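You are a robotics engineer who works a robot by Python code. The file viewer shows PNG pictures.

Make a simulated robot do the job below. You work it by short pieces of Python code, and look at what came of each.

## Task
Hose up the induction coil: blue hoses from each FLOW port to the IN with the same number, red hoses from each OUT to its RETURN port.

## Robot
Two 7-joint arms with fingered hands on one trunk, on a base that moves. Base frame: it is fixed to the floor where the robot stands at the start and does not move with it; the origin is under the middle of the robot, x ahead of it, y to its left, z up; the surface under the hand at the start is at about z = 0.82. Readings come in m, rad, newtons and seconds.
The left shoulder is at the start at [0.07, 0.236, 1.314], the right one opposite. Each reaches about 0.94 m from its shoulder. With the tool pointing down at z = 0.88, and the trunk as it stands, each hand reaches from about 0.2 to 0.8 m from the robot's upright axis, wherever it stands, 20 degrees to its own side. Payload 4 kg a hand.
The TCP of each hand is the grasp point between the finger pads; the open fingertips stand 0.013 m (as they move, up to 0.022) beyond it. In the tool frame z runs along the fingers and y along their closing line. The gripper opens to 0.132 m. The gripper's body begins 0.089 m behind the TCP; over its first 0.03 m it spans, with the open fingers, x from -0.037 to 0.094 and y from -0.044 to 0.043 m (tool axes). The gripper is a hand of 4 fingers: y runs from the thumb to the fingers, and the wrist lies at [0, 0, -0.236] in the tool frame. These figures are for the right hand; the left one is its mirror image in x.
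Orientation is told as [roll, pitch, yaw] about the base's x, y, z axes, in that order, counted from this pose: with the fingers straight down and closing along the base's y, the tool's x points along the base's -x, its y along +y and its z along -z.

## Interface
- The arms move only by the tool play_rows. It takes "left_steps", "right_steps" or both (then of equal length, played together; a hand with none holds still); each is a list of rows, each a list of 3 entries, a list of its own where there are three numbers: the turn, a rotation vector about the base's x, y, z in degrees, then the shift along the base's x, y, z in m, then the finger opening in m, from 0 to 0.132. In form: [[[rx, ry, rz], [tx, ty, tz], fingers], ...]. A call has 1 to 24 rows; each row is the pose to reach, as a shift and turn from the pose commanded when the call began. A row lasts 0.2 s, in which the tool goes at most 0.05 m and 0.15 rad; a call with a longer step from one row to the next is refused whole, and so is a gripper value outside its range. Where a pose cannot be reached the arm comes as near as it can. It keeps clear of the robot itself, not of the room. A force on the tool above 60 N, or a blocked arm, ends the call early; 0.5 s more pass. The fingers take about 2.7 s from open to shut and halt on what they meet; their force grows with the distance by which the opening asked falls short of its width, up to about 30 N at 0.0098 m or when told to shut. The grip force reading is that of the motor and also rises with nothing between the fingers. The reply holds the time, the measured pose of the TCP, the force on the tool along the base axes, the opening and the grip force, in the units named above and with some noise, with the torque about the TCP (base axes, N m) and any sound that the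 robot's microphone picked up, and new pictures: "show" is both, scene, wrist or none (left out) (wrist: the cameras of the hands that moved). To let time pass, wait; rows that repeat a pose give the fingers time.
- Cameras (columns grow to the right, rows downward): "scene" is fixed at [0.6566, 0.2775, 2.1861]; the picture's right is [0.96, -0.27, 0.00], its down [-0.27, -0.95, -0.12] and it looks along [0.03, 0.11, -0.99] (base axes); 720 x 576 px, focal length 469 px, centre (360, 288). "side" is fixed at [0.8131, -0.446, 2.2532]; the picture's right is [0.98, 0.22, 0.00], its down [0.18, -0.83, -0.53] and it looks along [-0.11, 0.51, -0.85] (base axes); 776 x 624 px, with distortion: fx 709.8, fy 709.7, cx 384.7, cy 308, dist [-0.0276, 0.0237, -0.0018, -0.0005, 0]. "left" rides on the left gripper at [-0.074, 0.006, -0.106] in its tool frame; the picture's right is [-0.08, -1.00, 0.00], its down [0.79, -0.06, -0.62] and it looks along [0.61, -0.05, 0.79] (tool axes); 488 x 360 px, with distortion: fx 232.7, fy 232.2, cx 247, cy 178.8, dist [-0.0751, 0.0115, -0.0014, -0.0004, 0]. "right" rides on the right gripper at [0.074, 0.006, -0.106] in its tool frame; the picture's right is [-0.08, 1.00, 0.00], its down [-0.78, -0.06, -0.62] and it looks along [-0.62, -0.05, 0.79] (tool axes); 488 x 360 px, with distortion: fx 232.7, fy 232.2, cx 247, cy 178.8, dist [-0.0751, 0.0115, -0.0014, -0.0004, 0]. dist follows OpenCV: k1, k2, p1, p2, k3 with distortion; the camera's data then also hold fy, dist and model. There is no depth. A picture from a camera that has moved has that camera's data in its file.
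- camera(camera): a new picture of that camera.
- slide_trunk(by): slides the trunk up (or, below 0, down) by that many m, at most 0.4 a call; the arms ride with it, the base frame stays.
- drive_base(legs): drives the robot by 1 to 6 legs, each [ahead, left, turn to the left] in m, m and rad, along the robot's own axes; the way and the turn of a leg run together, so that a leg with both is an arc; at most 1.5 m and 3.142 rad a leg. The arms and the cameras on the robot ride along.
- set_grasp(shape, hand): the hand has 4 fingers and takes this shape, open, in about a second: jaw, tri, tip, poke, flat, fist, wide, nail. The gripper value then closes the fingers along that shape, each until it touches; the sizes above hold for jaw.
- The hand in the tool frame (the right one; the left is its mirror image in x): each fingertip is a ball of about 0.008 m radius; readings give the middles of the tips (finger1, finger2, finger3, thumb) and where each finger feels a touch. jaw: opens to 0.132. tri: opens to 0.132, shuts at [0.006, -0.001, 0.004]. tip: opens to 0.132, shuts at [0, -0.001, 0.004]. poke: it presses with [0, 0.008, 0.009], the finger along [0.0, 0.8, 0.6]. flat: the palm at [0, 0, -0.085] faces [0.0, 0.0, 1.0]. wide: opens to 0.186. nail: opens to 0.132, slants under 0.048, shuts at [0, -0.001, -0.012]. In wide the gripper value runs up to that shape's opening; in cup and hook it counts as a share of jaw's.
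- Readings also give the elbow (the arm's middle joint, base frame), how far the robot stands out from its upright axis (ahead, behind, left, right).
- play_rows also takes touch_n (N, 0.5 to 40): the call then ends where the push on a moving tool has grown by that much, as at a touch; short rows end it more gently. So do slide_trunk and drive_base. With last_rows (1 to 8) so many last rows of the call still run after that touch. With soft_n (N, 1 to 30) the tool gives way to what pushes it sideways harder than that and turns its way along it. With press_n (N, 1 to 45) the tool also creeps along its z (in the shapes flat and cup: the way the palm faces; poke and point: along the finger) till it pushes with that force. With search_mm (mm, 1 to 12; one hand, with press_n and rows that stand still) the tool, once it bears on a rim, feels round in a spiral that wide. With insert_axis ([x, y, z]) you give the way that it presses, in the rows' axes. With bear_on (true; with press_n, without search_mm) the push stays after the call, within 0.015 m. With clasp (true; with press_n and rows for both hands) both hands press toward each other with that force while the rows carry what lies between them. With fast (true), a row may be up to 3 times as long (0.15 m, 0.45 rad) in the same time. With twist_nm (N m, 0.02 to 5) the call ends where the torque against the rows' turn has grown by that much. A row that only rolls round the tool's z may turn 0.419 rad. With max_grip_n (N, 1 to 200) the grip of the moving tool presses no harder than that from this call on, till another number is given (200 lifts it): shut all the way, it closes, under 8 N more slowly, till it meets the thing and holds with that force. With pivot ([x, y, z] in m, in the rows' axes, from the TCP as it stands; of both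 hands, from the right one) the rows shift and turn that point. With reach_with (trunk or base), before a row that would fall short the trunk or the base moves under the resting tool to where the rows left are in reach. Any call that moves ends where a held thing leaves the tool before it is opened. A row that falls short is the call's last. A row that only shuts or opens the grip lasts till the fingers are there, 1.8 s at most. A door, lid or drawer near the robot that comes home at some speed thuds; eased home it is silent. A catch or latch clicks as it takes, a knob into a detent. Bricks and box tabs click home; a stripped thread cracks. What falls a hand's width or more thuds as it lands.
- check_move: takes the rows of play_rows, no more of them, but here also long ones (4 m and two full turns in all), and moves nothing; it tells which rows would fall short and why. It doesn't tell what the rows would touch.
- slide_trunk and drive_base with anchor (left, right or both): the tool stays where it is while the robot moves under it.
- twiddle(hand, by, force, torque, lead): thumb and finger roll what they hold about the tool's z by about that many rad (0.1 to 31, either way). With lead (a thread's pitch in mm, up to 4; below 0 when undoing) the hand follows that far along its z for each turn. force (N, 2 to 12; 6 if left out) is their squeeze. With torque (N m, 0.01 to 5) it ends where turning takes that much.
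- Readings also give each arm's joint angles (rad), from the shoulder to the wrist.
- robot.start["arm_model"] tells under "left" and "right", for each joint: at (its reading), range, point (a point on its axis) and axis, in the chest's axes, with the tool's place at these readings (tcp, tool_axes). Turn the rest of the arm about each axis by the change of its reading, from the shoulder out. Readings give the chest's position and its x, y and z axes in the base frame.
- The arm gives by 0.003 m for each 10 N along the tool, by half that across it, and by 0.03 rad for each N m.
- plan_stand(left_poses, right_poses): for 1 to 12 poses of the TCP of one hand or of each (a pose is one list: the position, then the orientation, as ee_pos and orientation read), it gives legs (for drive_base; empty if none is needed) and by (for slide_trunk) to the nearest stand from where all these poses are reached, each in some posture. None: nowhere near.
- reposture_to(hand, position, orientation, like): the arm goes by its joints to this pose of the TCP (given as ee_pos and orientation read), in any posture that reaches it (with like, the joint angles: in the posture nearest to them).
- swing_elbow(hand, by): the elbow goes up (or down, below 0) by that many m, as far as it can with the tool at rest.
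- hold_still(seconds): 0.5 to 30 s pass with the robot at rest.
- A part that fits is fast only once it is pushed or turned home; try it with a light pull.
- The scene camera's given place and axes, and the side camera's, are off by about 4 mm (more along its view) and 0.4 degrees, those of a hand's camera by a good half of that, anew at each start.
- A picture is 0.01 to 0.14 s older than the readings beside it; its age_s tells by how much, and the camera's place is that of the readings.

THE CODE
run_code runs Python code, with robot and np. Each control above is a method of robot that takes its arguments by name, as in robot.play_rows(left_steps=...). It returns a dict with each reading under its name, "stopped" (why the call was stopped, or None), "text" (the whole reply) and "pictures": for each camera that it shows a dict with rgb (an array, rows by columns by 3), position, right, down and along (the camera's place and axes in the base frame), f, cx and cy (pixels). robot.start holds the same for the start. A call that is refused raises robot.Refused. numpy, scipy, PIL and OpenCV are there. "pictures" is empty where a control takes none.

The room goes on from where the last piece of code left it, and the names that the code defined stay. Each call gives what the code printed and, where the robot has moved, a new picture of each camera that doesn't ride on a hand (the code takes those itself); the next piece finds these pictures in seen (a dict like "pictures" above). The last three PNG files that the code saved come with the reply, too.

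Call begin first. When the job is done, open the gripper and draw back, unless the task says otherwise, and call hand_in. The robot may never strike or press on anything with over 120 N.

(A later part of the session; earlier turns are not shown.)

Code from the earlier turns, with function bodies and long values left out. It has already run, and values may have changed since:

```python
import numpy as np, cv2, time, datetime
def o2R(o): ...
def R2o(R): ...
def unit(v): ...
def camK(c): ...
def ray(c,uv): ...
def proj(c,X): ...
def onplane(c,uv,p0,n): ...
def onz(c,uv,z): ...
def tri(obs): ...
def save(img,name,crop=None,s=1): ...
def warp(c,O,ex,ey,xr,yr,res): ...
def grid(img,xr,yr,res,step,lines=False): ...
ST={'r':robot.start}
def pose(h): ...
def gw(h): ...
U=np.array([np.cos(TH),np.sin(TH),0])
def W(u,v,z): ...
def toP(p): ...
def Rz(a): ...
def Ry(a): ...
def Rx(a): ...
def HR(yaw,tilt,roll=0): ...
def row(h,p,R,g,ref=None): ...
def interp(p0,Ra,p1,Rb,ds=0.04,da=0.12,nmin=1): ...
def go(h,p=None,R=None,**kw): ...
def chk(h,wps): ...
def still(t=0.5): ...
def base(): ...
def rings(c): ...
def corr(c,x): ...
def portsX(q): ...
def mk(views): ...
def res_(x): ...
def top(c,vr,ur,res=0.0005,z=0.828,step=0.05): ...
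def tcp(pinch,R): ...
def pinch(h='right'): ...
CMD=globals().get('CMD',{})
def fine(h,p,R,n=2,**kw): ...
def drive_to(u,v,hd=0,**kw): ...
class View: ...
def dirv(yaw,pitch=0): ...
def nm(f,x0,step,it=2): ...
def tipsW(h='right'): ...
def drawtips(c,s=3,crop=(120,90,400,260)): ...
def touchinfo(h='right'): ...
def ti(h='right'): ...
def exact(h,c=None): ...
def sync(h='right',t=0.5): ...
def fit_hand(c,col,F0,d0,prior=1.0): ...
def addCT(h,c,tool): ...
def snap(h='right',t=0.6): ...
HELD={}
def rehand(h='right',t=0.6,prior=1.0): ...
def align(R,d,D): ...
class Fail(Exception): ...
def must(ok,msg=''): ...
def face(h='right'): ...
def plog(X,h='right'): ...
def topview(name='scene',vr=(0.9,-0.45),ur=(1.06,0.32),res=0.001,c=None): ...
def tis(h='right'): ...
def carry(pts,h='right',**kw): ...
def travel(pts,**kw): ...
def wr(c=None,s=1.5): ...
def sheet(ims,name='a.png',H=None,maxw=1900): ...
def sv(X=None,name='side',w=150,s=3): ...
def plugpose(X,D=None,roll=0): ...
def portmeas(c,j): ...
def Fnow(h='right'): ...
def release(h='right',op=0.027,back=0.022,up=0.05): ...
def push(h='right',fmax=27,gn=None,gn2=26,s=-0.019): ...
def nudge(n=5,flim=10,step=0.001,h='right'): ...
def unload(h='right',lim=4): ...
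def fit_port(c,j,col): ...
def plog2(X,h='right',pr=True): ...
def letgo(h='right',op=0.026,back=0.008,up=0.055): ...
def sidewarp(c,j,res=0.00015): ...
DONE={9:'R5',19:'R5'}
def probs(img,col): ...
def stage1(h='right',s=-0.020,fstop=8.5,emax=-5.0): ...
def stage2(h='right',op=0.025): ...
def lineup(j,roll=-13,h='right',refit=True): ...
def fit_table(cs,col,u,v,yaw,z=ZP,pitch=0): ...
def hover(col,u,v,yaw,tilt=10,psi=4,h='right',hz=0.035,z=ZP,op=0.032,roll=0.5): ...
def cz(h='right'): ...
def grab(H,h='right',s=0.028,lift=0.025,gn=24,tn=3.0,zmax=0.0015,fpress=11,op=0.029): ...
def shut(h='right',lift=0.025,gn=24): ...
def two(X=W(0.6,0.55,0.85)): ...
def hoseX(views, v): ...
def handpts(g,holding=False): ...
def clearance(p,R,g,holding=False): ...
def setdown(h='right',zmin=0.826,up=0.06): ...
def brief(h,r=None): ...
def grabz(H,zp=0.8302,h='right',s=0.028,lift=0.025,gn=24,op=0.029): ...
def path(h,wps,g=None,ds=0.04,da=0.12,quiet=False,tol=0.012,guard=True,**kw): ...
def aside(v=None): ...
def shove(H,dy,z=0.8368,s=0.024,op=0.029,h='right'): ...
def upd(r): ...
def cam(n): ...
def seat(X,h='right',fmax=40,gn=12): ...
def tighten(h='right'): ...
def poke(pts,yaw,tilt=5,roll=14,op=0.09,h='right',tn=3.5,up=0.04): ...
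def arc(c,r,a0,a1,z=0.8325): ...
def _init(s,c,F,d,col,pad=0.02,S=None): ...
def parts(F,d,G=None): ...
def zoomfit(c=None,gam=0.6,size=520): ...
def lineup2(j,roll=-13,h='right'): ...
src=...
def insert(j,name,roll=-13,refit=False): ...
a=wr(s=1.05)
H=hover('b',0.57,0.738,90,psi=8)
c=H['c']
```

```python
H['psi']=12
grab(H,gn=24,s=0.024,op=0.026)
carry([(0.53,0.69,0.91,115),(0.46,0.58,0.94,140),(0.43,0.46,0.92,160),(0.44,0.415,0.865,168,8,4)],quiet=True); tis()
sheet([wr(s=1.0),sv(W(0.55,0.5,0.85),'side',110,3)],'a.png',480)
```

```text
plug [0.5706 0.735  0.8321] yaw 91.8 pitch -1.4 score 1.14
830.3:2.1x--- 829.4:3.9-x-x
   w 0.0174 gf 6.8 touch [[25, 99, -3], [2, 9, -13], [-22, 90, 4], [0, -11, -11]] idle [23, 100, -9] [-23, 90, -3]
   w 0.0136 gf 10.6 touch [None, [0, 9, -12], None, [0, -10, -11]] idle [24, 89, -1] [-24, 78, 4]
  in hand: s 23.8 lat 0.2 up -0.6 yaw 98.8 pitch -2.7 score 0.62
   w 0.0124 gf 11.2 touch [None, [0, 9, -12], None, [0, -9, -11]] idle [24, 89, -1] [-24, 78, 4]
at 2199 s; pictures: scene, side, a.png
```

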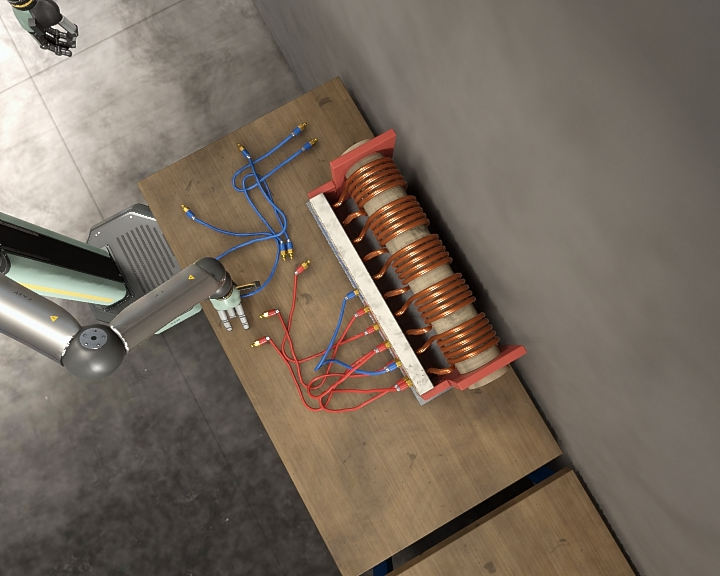

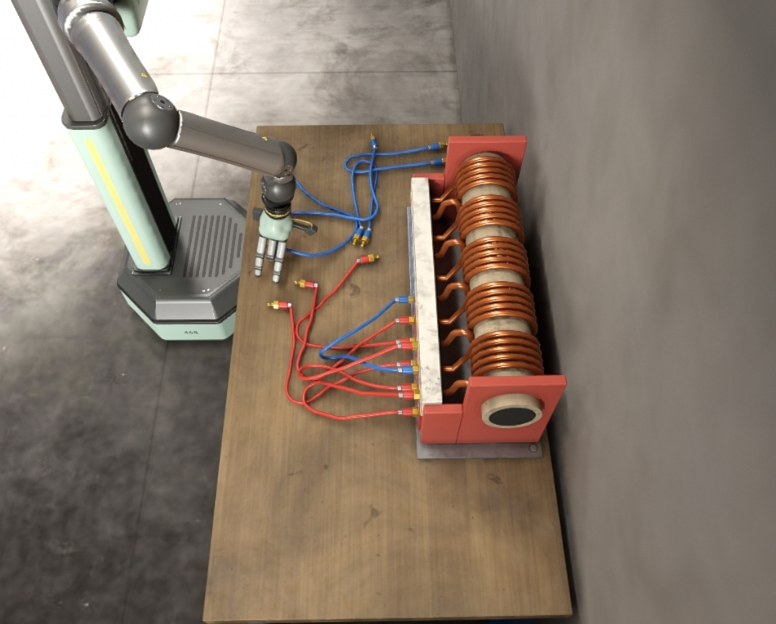

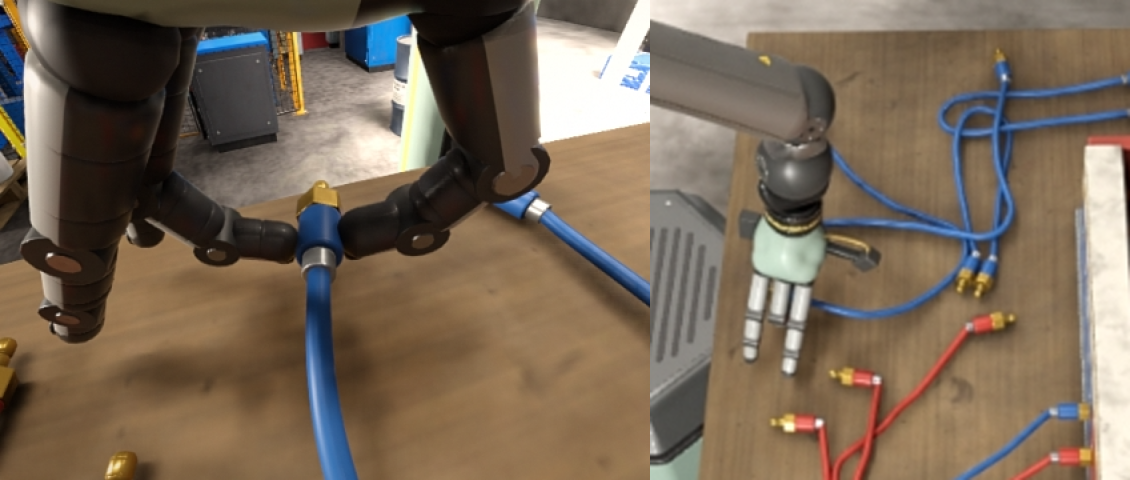

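```python
carry([(0.385,0.40,0.90,168,8,4),(0.44,0.40,0.865,175,8,6)],quiet=True)
setdown(up=0.09)
travel([(0.48,0.36,1.0,90,10),(0.50,0.25,1.08,10,10)],g=0.032)
sheet([topview(vr=(0.87,0.2),ur=(0.90,0.34),res=0.0007)],'a.png')
```

```text
r t=2210 pinch [0.4419 0.3996 0.8324] F [ 0.1 -0.4  0.4] w 0.0128 gf 9.9 q [ 1.4  1.  -2.2  1.5 -1.  -0.1 -2.5]  
   w 0.0363 gf 0.0 touch [None, None, None, None] idle [23, 98, -8] [-23, 100, -10]
at 2221 s; pictures: scene, side, a.png
```

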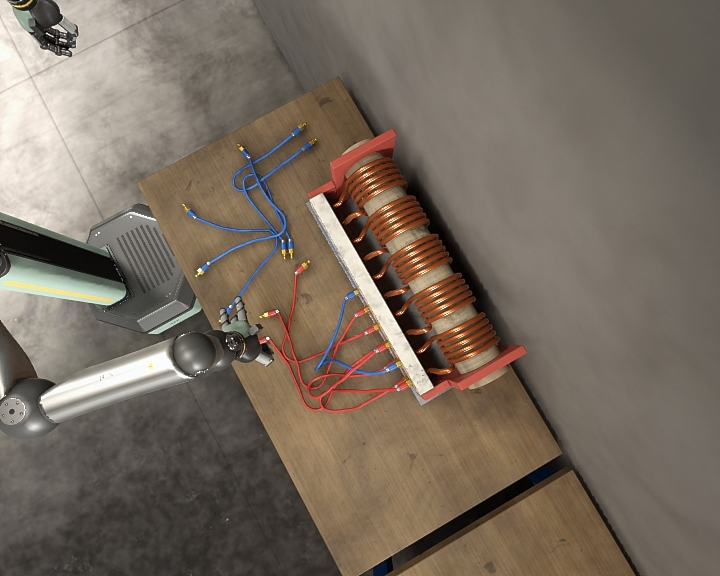

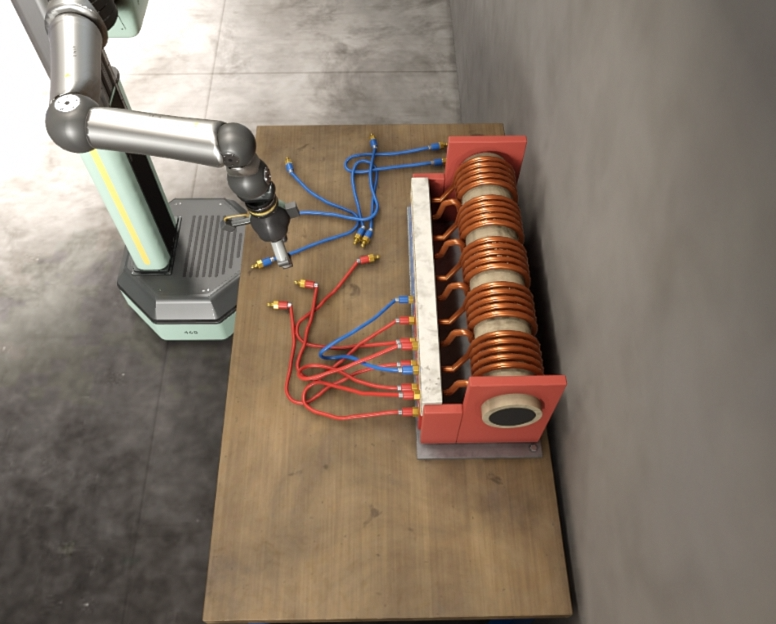

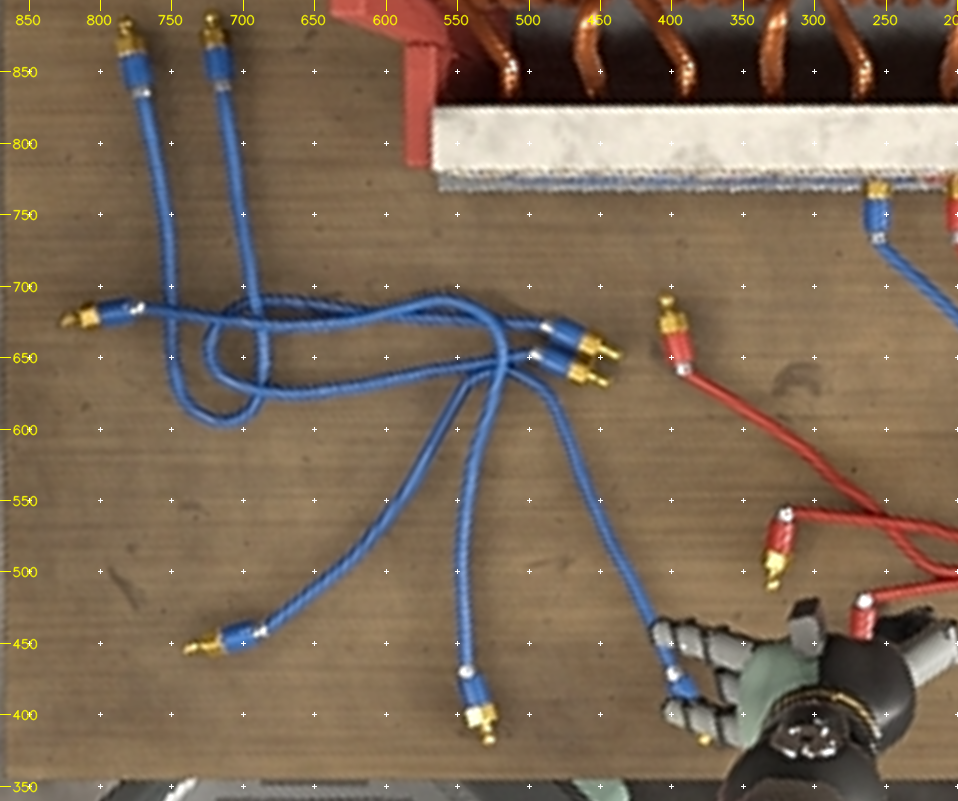

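```python
travel([(0.52,0.55,1.08,10,10)],g=0.032)
drive_to(0.04,1.03)
R=HR(102,10,0.5); print(chk('right',[(tcp(W(0.68,0.79,0.93),R),R),(tcp(W(0.68,0.79,0.825),R),R)])[:200])
travel([(0.66,0.78,0.98,60,10),(0.68,0.79,0.92,102,10)])
H=hover('b',0.683,0.787,98)
c=H['c']; sheet([wr(c,1.1),H['im']],'a.png',400)
```

```text
base [0.0392 1.0296] -0.5 None
every row is in reach
right fingertips at the last pose, as now bent (base frame): [[0.393, 0.86, 0.822], [0.454, 0.914, 0.824], [0.375, 0.902, 0.828], [0.498, 0.935, 0.825]]
plug [0.683  0.787  0.8315] yaw 99.6 pitch 0.1 score 1.00
at 2235 s; pictures: scene, side, a.png
```

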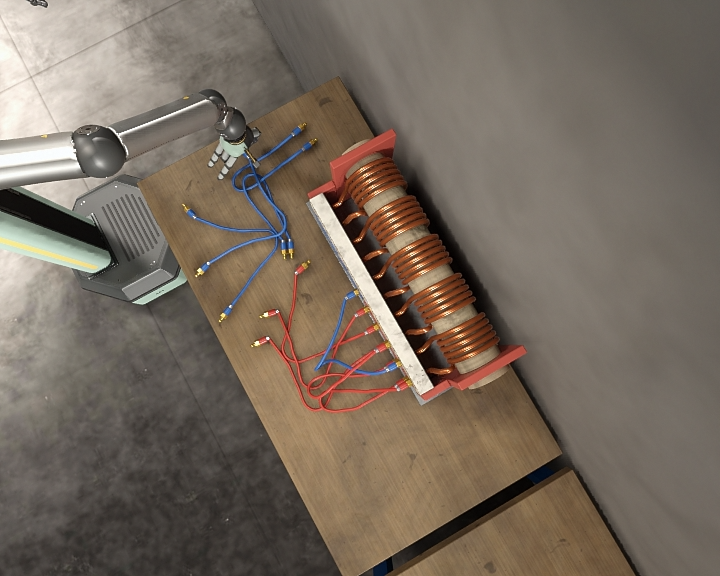

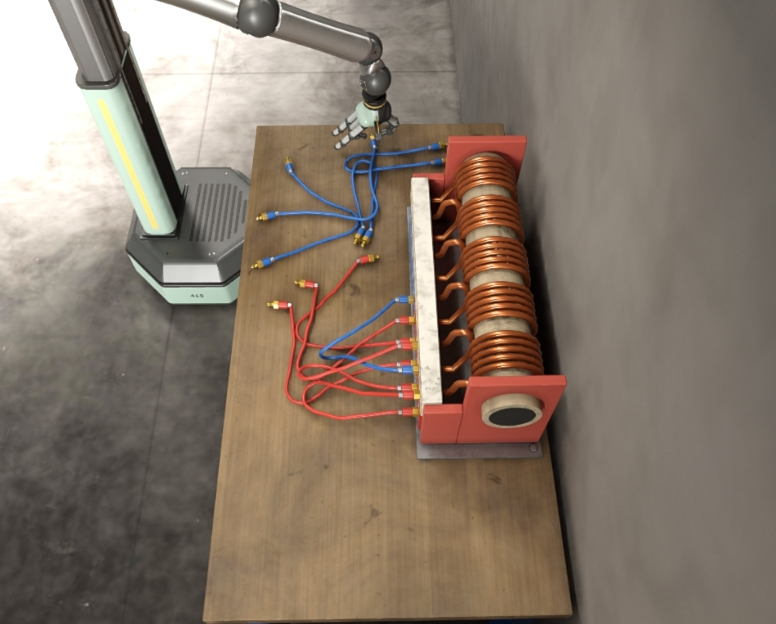

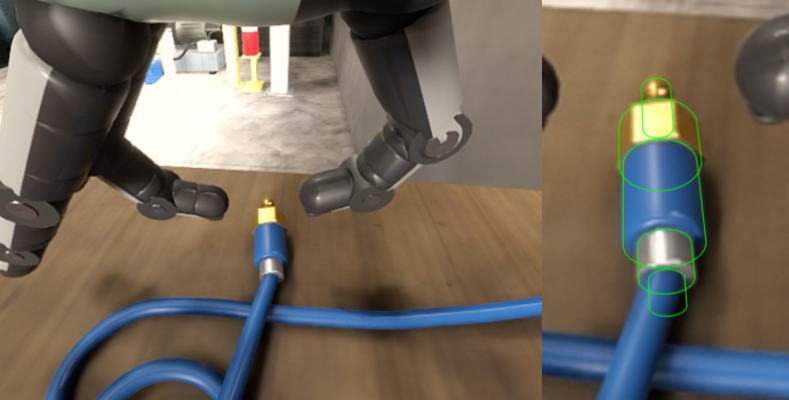

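```python
grab(H,gn=24,s=0.028)
carry([(0.68,0.76,0.95,95),(0.66,0.68,1.12,70),(0.62,0.60,1.28,40)],quiet=True); tis()
a=sv(W(0.58,0.55,1.0),'side',150,2)
carry([(0.57,0.57,1.41,15)],quiet=True); c=rehand(t=1.0); tis(); brief('right')
sheet([wr(c,1.0),a,sv(W(0.58,0.55,1.05),'side',170,2)],'a.png',480)
```

```text
plug [0.6841 0.7861 0.8317] yaw 99.3 pitch -0.6 score 1.13
830.7:0.2---- 830.4:1.4-x-- 829.4:3.8xx-x
   w 0.0171 gf 7.3 touch [[23, 100, -5], [1, 9, -11], [-22, 93, 2], [-1, -11, -16]] idle [23, 101, -12] [-23, 94, -5]
   w 0.0134 gf 10.9 touch [None, [0, 8, -11], None, [-1, -10, -13]] idle [23, 78, 4] [-23, 78, 3]
  in hand: s 30.1 lat 0.2 up 0.3 yaw 99.5 pitch -8.4 score 0.51
   w 0.0121 gf 23.8 touch [None, [0, 8, -11], None, [-1, -10, -13]] idle [23, 78, 4] [-23, 78, 3]
PATH off: 0.0386 m 0.112 rad
r t=2268 pinch [0.5868 0.5808 1.3769] F [-0.1  0.2 -1.3] w 0.0120 gf 24.4 q [ 2.7  0.8 -2.5  1.4 -1.5  0.7 -0. ]  right hand out of reach, approached as far as the arm can: row 7 (row 7: joint 3, 5 at its end (1 is at the shoulder); short by 0.019 m and 0.052 rad)
Traceback (most recent call last):
  File "code167", line 4, in <module>
    carry([(0.57,0.57,1.41,15)],quiet=True); c=rehand(t=1.0); tis(); brief('right')
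    ~~~~~^^^^^^^^^^^^^^^^^^^^^^^^^^^^^^^^^^
  File "code22", line 4, in must
    if not ok: raise Fail(msg)
               ^^^^^^^^^^^^^^^
Fail: carry
at 2269 s; pictures: scene, side
```

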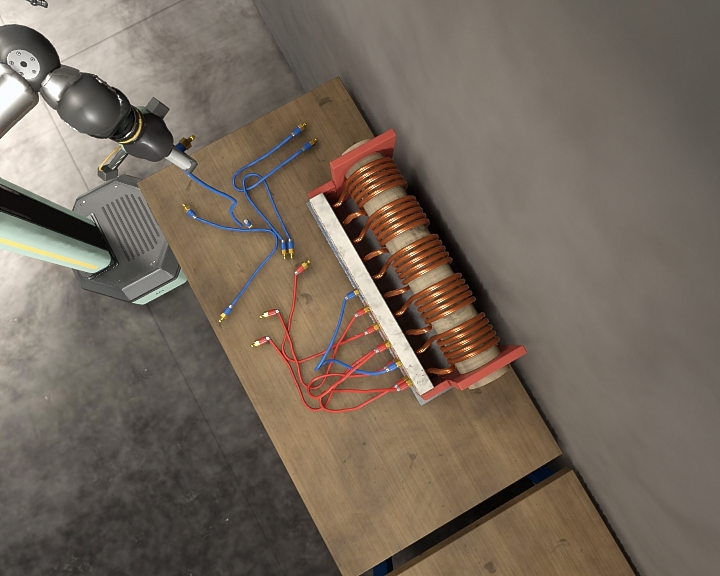

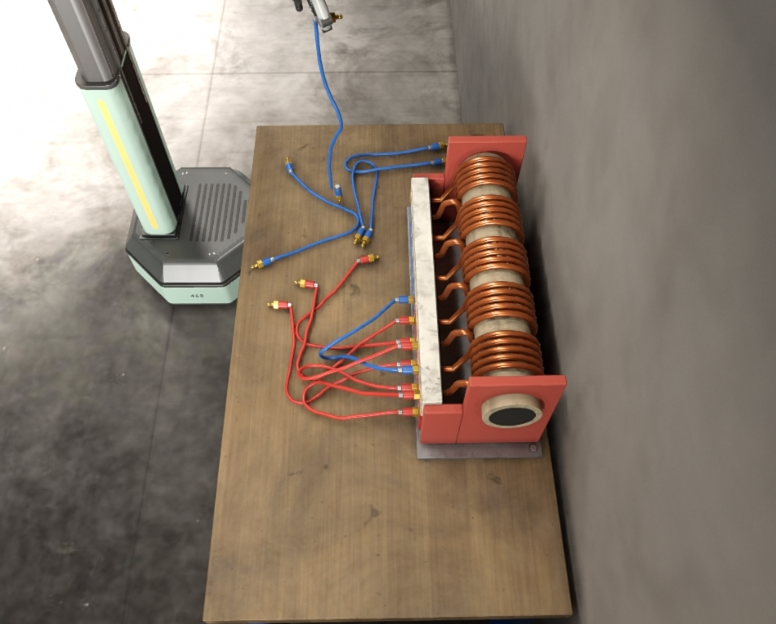

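```python
print([l for l in ST['r']['text'].split('\n') if l.startswith('trunk')])
upd(robot.slide_trunk(by=0.07)); CMD.clear(); sync(); brief('right')
p,R=CMD['right']; go('right',p-U*0.06,ds=0.01,quiet=True); c=rehand(t=0.8); tis()
cs=cam('side'); cc=cam('scene')
sheet([zoomfit(size=300),sv(W(0.53,0.57,0.95),'side',90,3)],'a.png',480)
```

```text
['trunk travel left (down, up): [-0.859, 0.081]']
r t=2274 pinch [0.5862 0.5806 1.4452] F [-0.  -0.1 -1. ] w 0.0114 gf 24.2 q [ 2.7  0.8 -2.6  1.4 -1.5  0.7 -0. ]  
PATH off: 0.0526 m 0.008 rad
r t=2276 pinch [0.5769 0.5823 1.445 ] F [-0.2  0.6 -1.3] w 0.0114 gf 24.5 q [ 2.7  0.8 -2.6  1.4 -1.5  0.7 -0. ]  right hand out of reach, approached as far as the arm can: row 2 (row 2: joint 3, 5 at its end (1 is at the shoulder); short by 0.008 m and 0.0 rad)
  in hand: s 29.6 lat 0.3 up 0.5 yaw 18.8 pitch -6.3 score 0.54
   w 0.0114 gf 24.4 touch [None, [0, 9, -11], None, [0, -10, -13]] idle [23, 78, 4] [-23, 78, 3]
at 2280 s; pictures: scene, side, a.png
```

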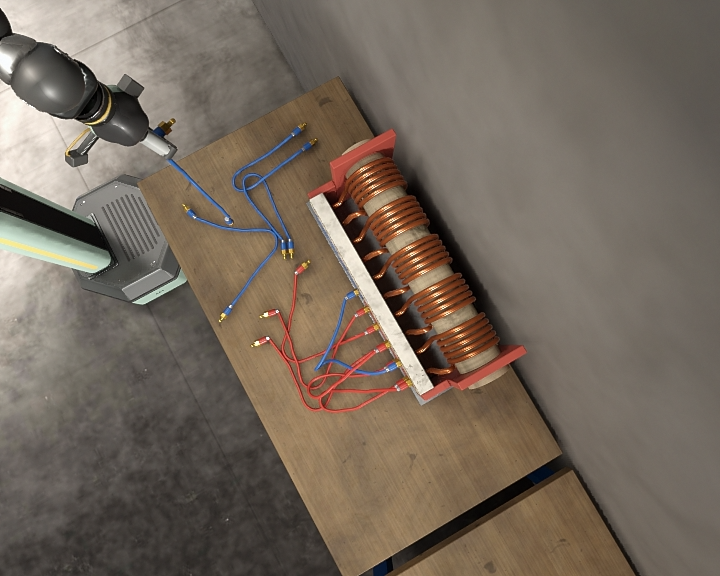

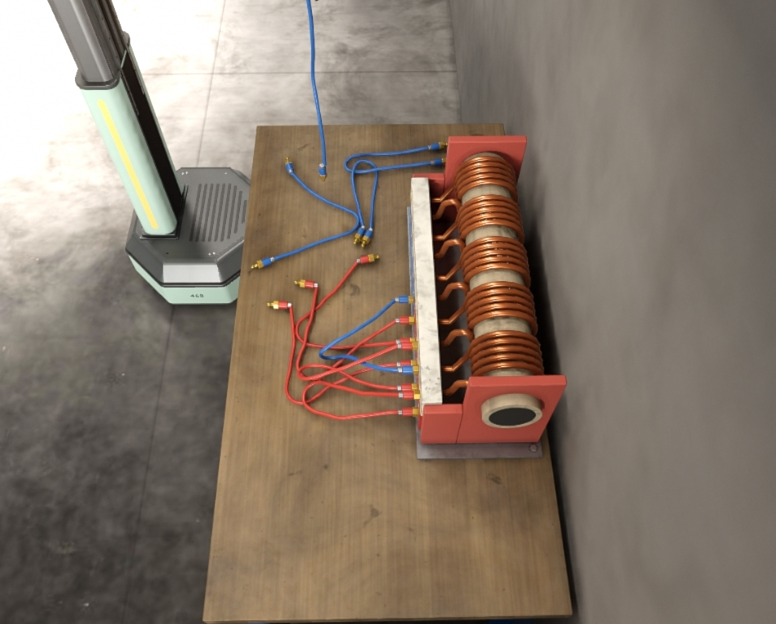

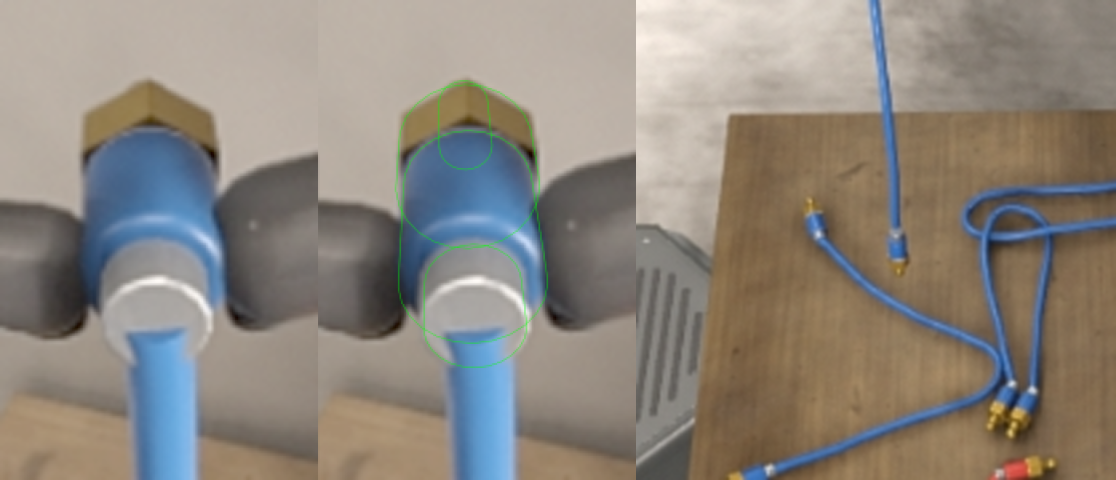

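```python
drive_to(0.035,0.28); sync('right',1.5); brief('right')
upd(robot.slide_trunk(by=-0.07)); CMD.clear(); sync()
carry([(0.62,-0.21,1.36,10),(0.60,-0.18,1.32,10),(0.53,-0.10,1.25,10),(0.46,0.0,1.14,10)],quiet=True)
a=sv(W(0.56,-0.05,0.92),'side',140,2)
carry([(0.46,0.07,1.06,6),(0.56,0.13,1.03,4),(0.672,0.155,0.987,4,13,-8)],quiet=True)
c=rehand(); tis()
sheet([wr(c,1.0),zoomfit(size=400),a,sv(W(0.56,-0.05,0.92),'side',140,2)],'a.png',440)
```

```text
base [0.0368 0.2856] 0.5 None
r t=2290 pinch [ 0.5835 -0.1561  1.4451] F [-0.2 -0.1 -1. ] w 0.0114 gf 24.1 q [ 2.7  0.8 -2.6  1.4 -1.5  0.7 -0. ]  
PATH off: 0.1278 m 0.108 rad
r t=2294 pinch [ 0.5999 -0.1804  1.3673] F [-0.   0.7 -0.4] w 0.0113 gf 23.7 q [ 2.7  0.8 -2.6  1.3 -1.5  0.7  0. ]  right hand out of reach, approached as far as the arm can: row 3 (row 3: joint 3, 5 at its end (1 is at the shoulder); short by 0.019 m and 0.052 rad)
Traceback (most recent call last):
  File "code169", line 3, in <module>
    carry([(0.62,-0.21,1.36,10),(0.60,-0.18,1.32,10),(0.53,-0.10,1.25,10),(0.46,0.0,1.14,10)],quiet=True)
    ~~~~~^^^^^^^^^^^^^^^^^^^^^^^^^^^^^^^^^^^^^^^^^^^^^^^^^^^^^^^^^^^^^^^^^^^^^^^^^^^^^^^^^^^^^^^^^^^^^^^^
  File "code22", line 4, in must
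    if not ok: raise Fail(msg)
               ^^^^^^^^^^^^^^^
Fail: carry
at 2296 s; pictures: scene, side
```

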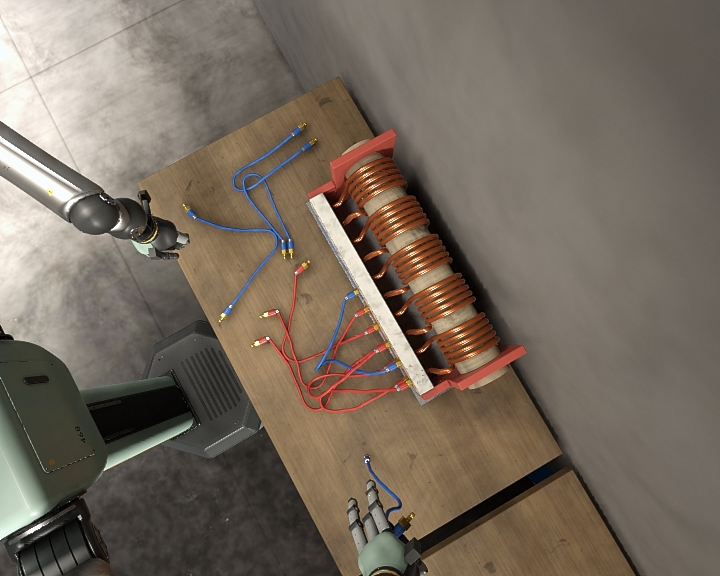

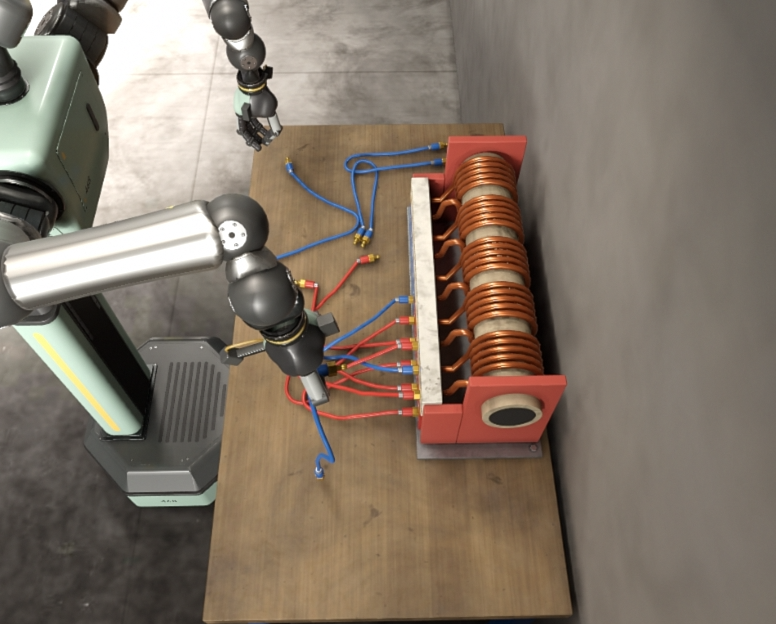

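```python
p,R=CMD['right']
must(path('right',[(tcp(W(0.575,-0.16,1.31),R),R),(tcp(W(0.53,-0.11,1.24),R),R)],ds=0.015,quiet=True))
carry([(0.46,-0.02,1.14,10)],quiet=True)
a=sv(W(0.56,-0.05,0.92),'side',140,2)
carry([(0.46,0.06,1.06,6),(0.56,0.13,1.03,4),(0.672,0.155,0.987,4,13,-8)],quiet=True)
c=rehand(); tis()
sheet([wr(c,1.0),zoomfit(size=400),a,sv(W(0.56,-0.05,0.92),'side',140,2)],'a.png',440)
```

```text
in hand: s 30.3 lat -0.2 up 0.1 yaw 0.8 pitch -5.3 score 0.32
   w 0.0119 gf 10.2 touch [None, [0, 8, -11], None, [0, -10, -13]] idle [23, 78, 4] [-24, 76, 4]
at 2313 s; pictures: scene, side, a.png
```

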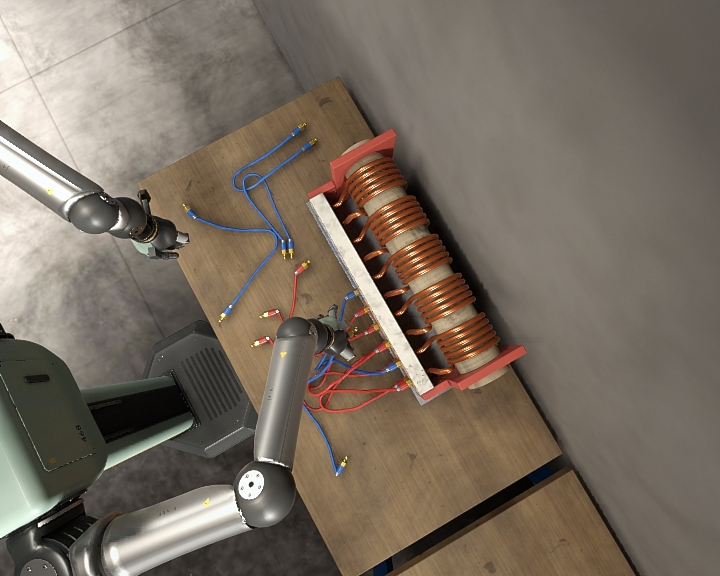

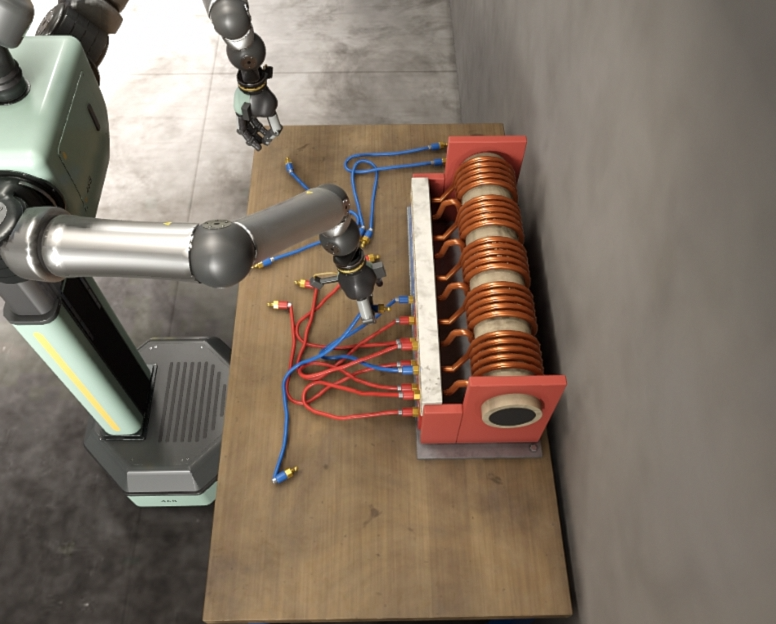

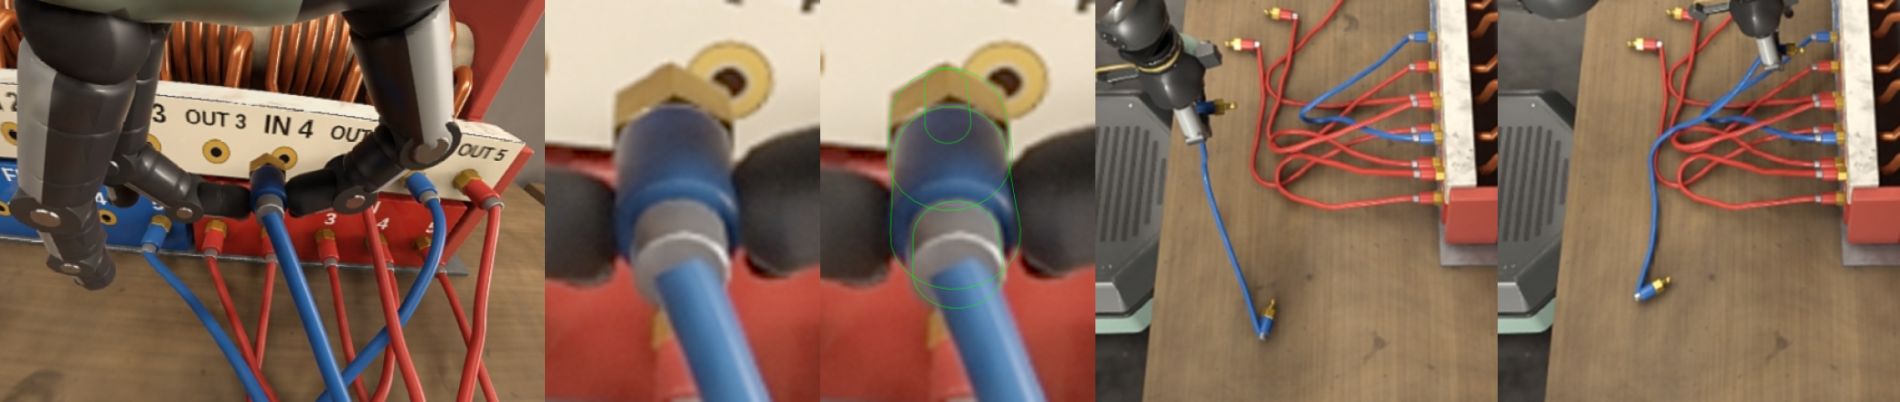

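```python
insert(16,'B4',roll=-14); a=wr(s=1.05)
travel([(0.64,0.12,1.06,5,10),(0.50,-0.13,0.98,25,10),(0.48,-0.14,0.89,25,10)],g=0.032)
c=snap(); sheet([HELD['w1'],a,top(c,(-0.06,-0.22),(0.56,0.42),0.0004,0.831)],'a.png',380)
```

```text
port offset mm [ 1.  -1.5 -1.2] from [15]
  port offset mm [ 1.  -1.6 -2.3] from [15]
   w 0.0118 gf 10.3 touch [None, [0, 8, -11], None, [0, -10, -14]] idle [23, 78, 4] [-24, 76, 4]
-19.8:-1 -18.0:0 -15.6:0 -14.2:1 -13.5:0 -12.2:1 -10.8:4 -9.9:5 -10.2:6 -6.7:5 -5.4:6 -5.1:7 -4.4:9
  e [-3.6  0.5 -0.2] F [-9.  -0.5 -0.7] T [ 0.02 -0.1   0.  ] w 0.0120 -x-x 
   w 0.0120 gf 24.5 touch [None, [1, 8, -12], None, [0, -10, -13]] idle [23, 78, 4] [-23, 78, 3]
  in hand: s 30.8 lat 0.1 up 0.2 yaw 1.0 pitch 0.8 score 0.32
  fitted face [-3.   1.4  0.3]
  pin [-48.3  -0.8  -1.6] F [-0.7 -0.8  0.1] w 0.0079 gf 3 [[-1, 4, -11], None, [-3, -9, -12]] 
-47.3:4 -46.9:8 -46.7:10 -46.6:14 -46.3:14 -46.0:17 -45.7:17 -42.4:14['snap'] -41.5:17 -41.5:17 -41.3:22
SNAPPED
DONE [4, 5, 6, 7, 8, 9, 16, 17, 18, 19]
at 2378 s; pictures: scene, side, a.png
```

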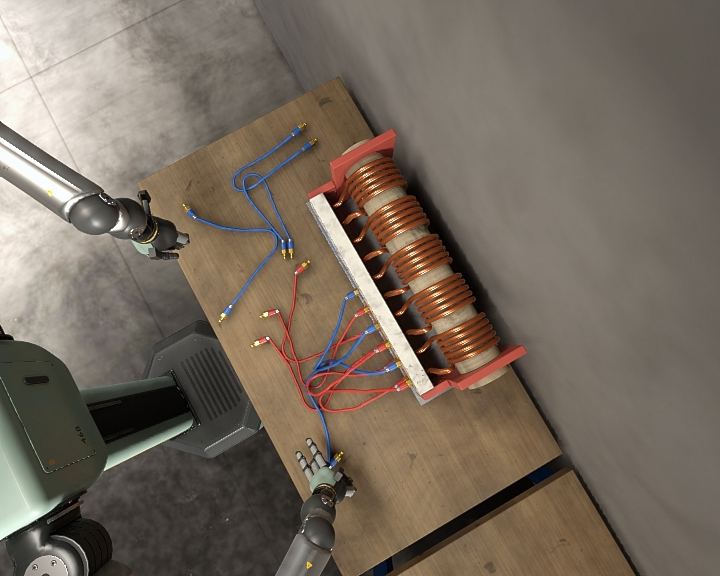

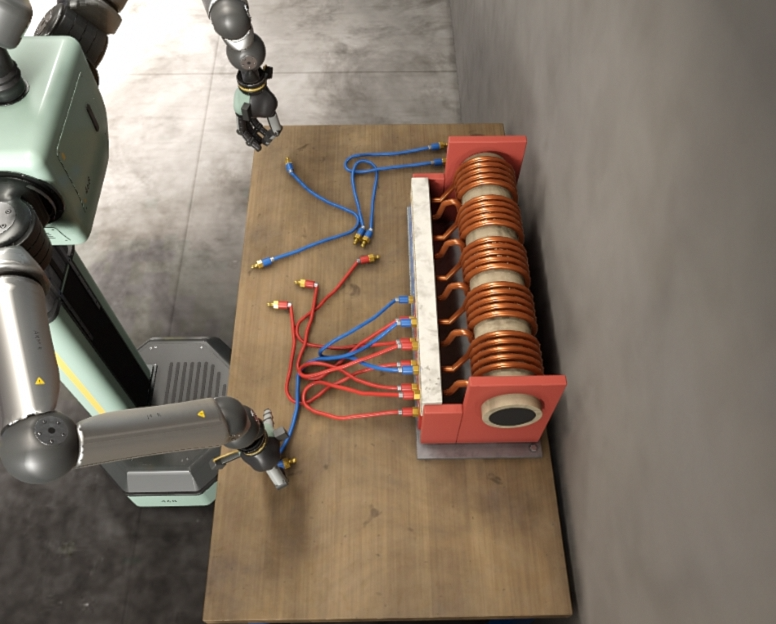

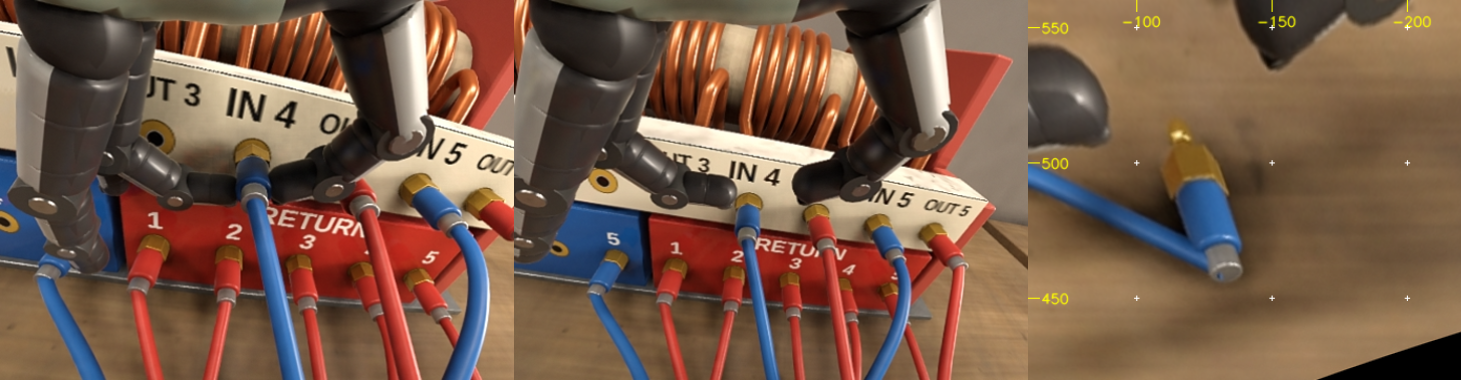

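```python
poke([(0.502,-0.101,0.8325)]+arc((0.459,-0.133),0.048,25,-60),yaw=40)
travel([(0.465,-0.15,0.90,-60,10)],g=0.032)
H=hover('b',0.463,-0.15,-75)
grab(H,gn=24,s=0.027)
sheet([wr(HELD['c'],1.0),HELD['im']],'a.png',340)
```

```text
thumb [-0.001  -0.0537  0.0039] fingers above by 0.024
end [ 0.4803 -0.1748  0.8344] True
plug [ 0.4657 -0.1462  0.8317] yaw -79.8 pitch -0.5 score 1.03
plug [ 0.4656 -0.1463  0.8318] yaw -80.0 pitch -0.6 score 0.97
830.9:-0.3---- 829.9:2.2x--x 829.5:6.0xx-x
   w 0.0155 gf 6.9 touch [[24, 102, -5], [1, 7, -13], None, [0, -11, -10]] idle [22, 102, -12] [-23, 97, -7]
   w 0.0122 gf 11.0 touch [None, [1, 8, -12], None, [-1, -11, -12]] idle [23, 88, -2] [-23, 78, 4]
  in hand: s 28.7 lat -0.3 up 0.4 yaw -77.7 pitch -3.2 score 0.40
at 2418 s; pictures: scene, side, a.png
```

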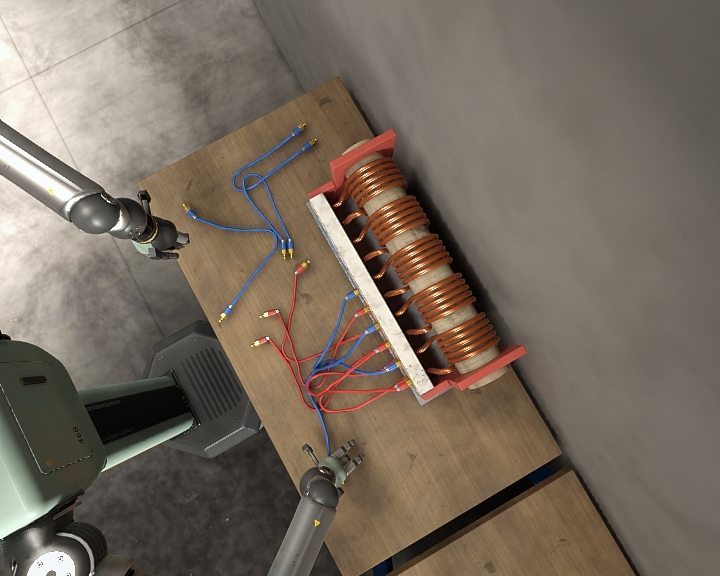

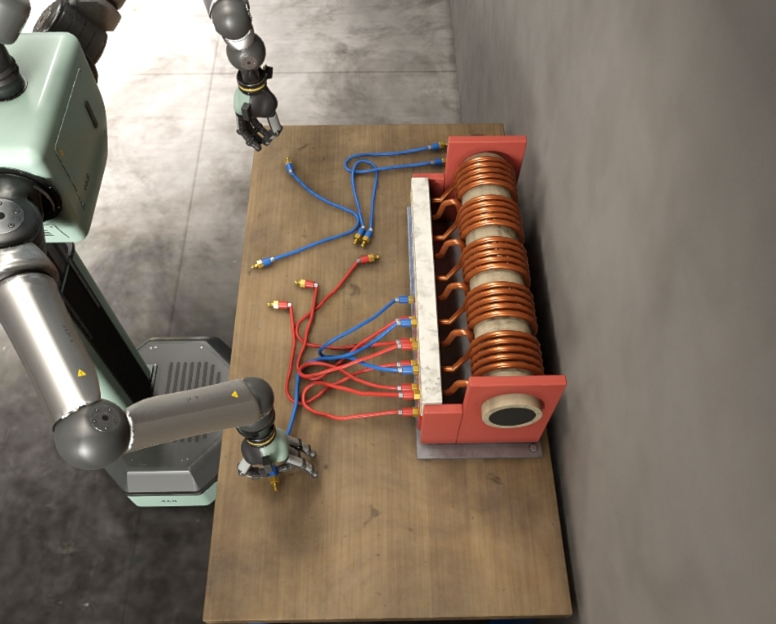

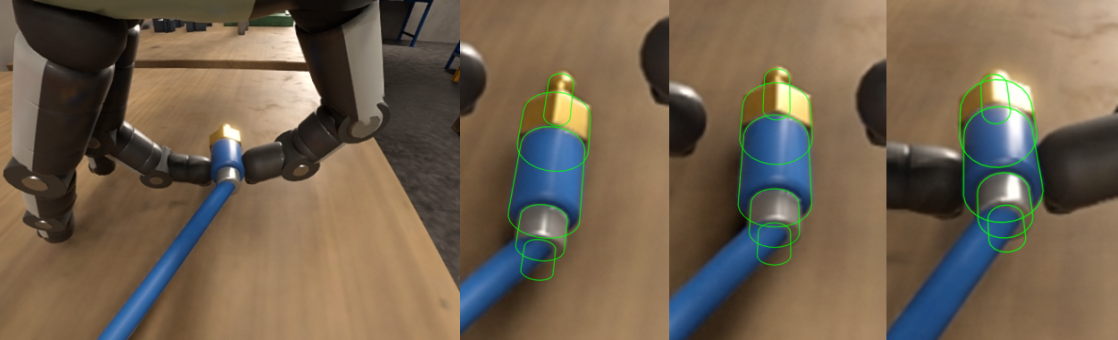

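```python
carry([(0.49,-0.11,0.95,-50),(0.56,0.0,1.07,-10),(0.60,0.12,1.09,0)],quiet=True); tis()
drive_to(0.04,0.52,anchor='right'); sync()
carry([(0.60,0.26,1.04,2),(0.60,0.33,0.94,4)],quiet=True)
c=rehand(); a=zoomfit(size=400); tis()
carry([(0.685,0.322,0.895,4,11,-8)],quiet=True); c=snap()
sheet([wr(c,1.0),a,sv(W(0.6,0.2,0.88),'side',120,2)],'a.png',440)
```

```text
w 0.0112 gf 23.8 touch [None, [0, 8, -12], None, [0, -10, -13]] idle [23, 77, 4] [-23, 78, 4]
base [0.0438 0.5136] 0.2 None
  in hand: s 28.7 lat -0.6 up 0.1 yaw 3.1 pitch -1.7 score 0.62
   w 0.0112 gf 11.1 touch [None, [0, 7, -12], None, [0, -11, -12]] idle [23, 77, 4] [-23, 77, 4]
at 2443 s; pictures: scene, side, a.png
```

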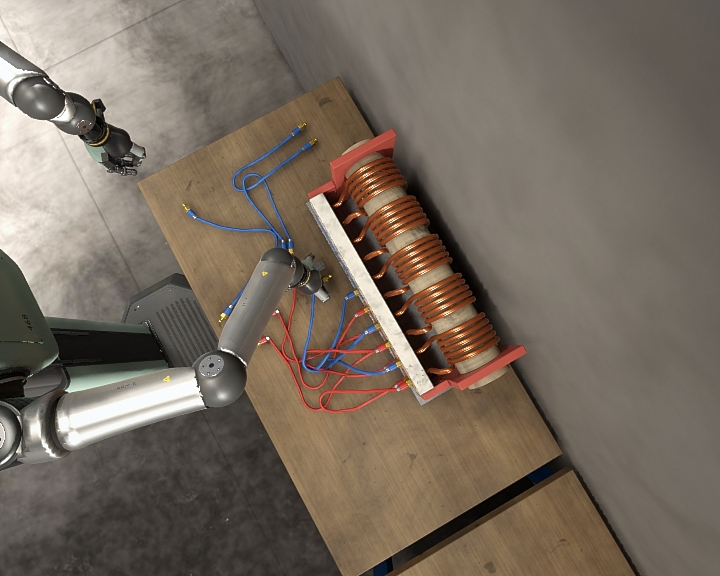

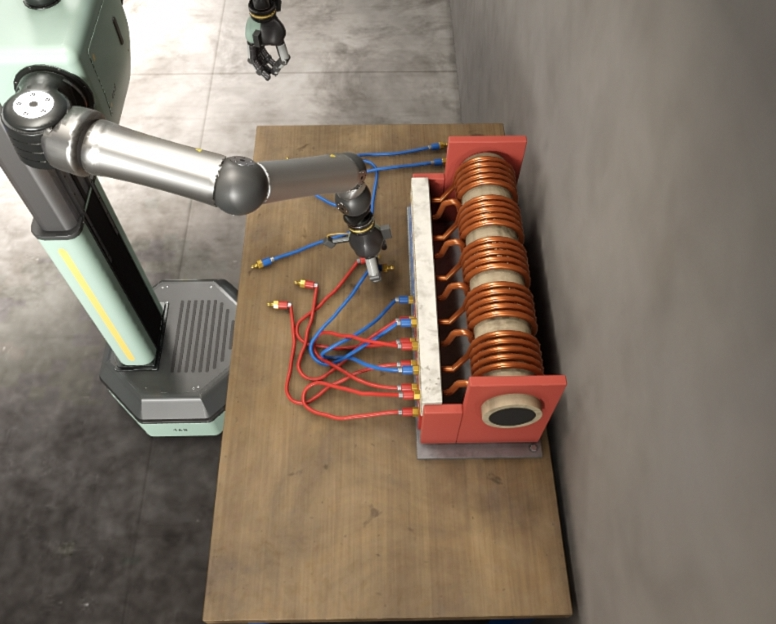

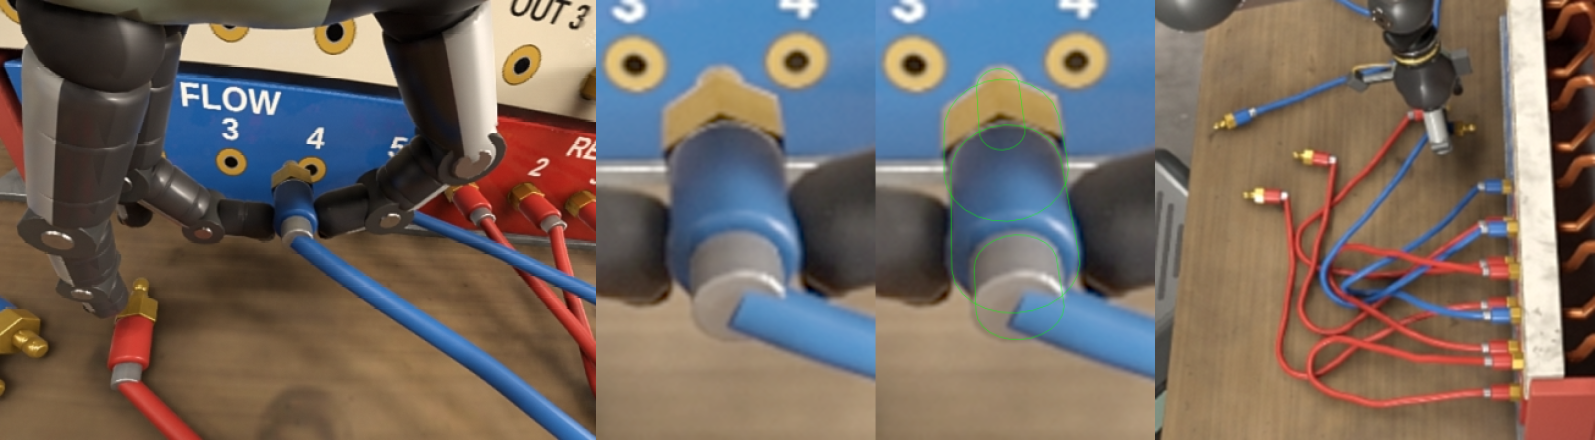

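```python
insert(3,'B4',roll=-12); a=wr(s=1.05)
aside(-0.05)
sheet([HELD['w1'],a],'a.png'); sheet([topview(vr=(0.87,-0.15),ur=(0.90,0.34),res=0.0007)],'b.png')
```

```text
Traceback (most recent call last):
  File "code174", line 1, in <module>
    insert(3,'B4',roll=-12); a=wr(s=1.05)
    ~~~~~~^^^^^^^^^^^^^^^^^
  File "code22", line 4, in must
    if not ok: raise Fail(msg)
               ^^^^^^^^^^^^^^^
Fail: approach
at 2448 s; pictures: scene, side
```

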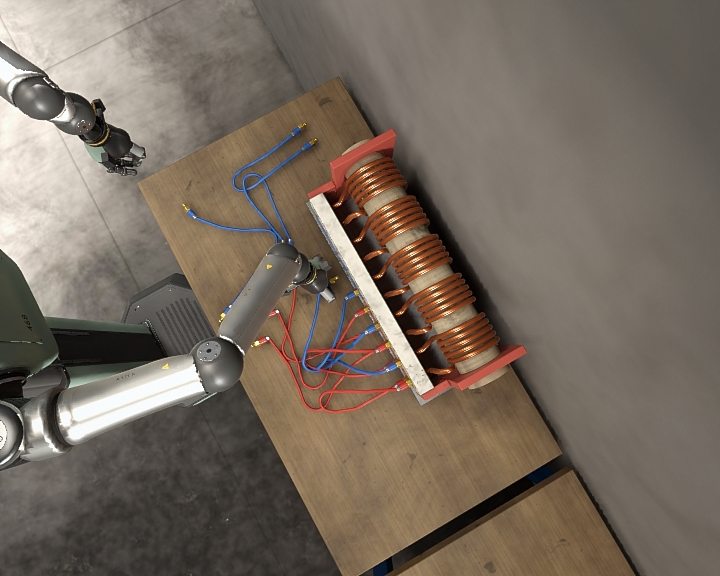

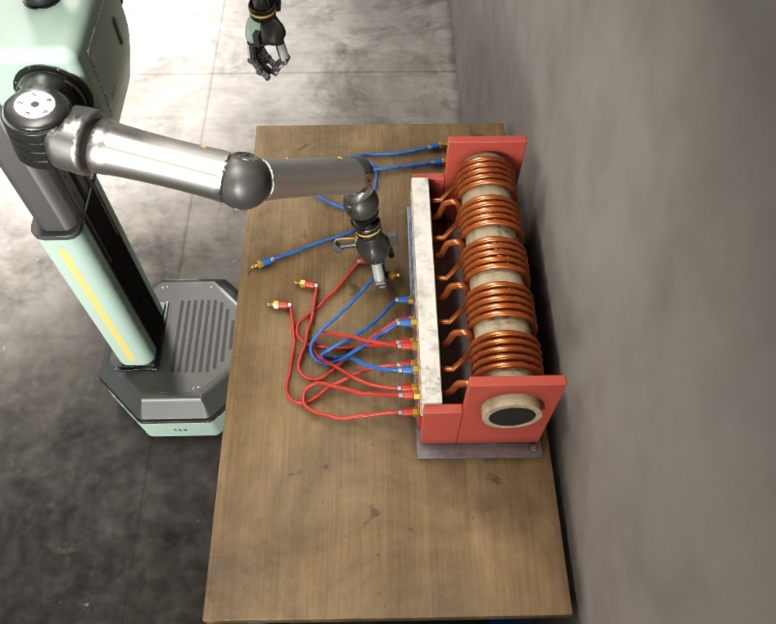

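```python
c=snap(); brief('right'); tis(); print(toP(np.array(tipsW())))
sheet([wr(c,1.4)],'a.png')
```

```text
r t=2450 pinch [0.7    0.3141 0.878 ] F [ 0.5 -1.5  4.2] w 0.0107 gf 24.4 q [ 1.4  0.3 -2.1  1.1 -1.  -0.1  0.8]  
   w 0.0107 gf 24.4 touch [[28, 85, 8], [1, 8, -11], None, [0, -10, -12]] idle [23, 77, 3] [-23, 78, 3]
[[0.6786 0.3882 0.8447]
 [0.6998 0.3283 0.8755]
 [0.7236 0.3917 0.8532]
 [0.7006 0.3003 0.8817]]
at 2451 s; pictures: scene, side, a.png
```

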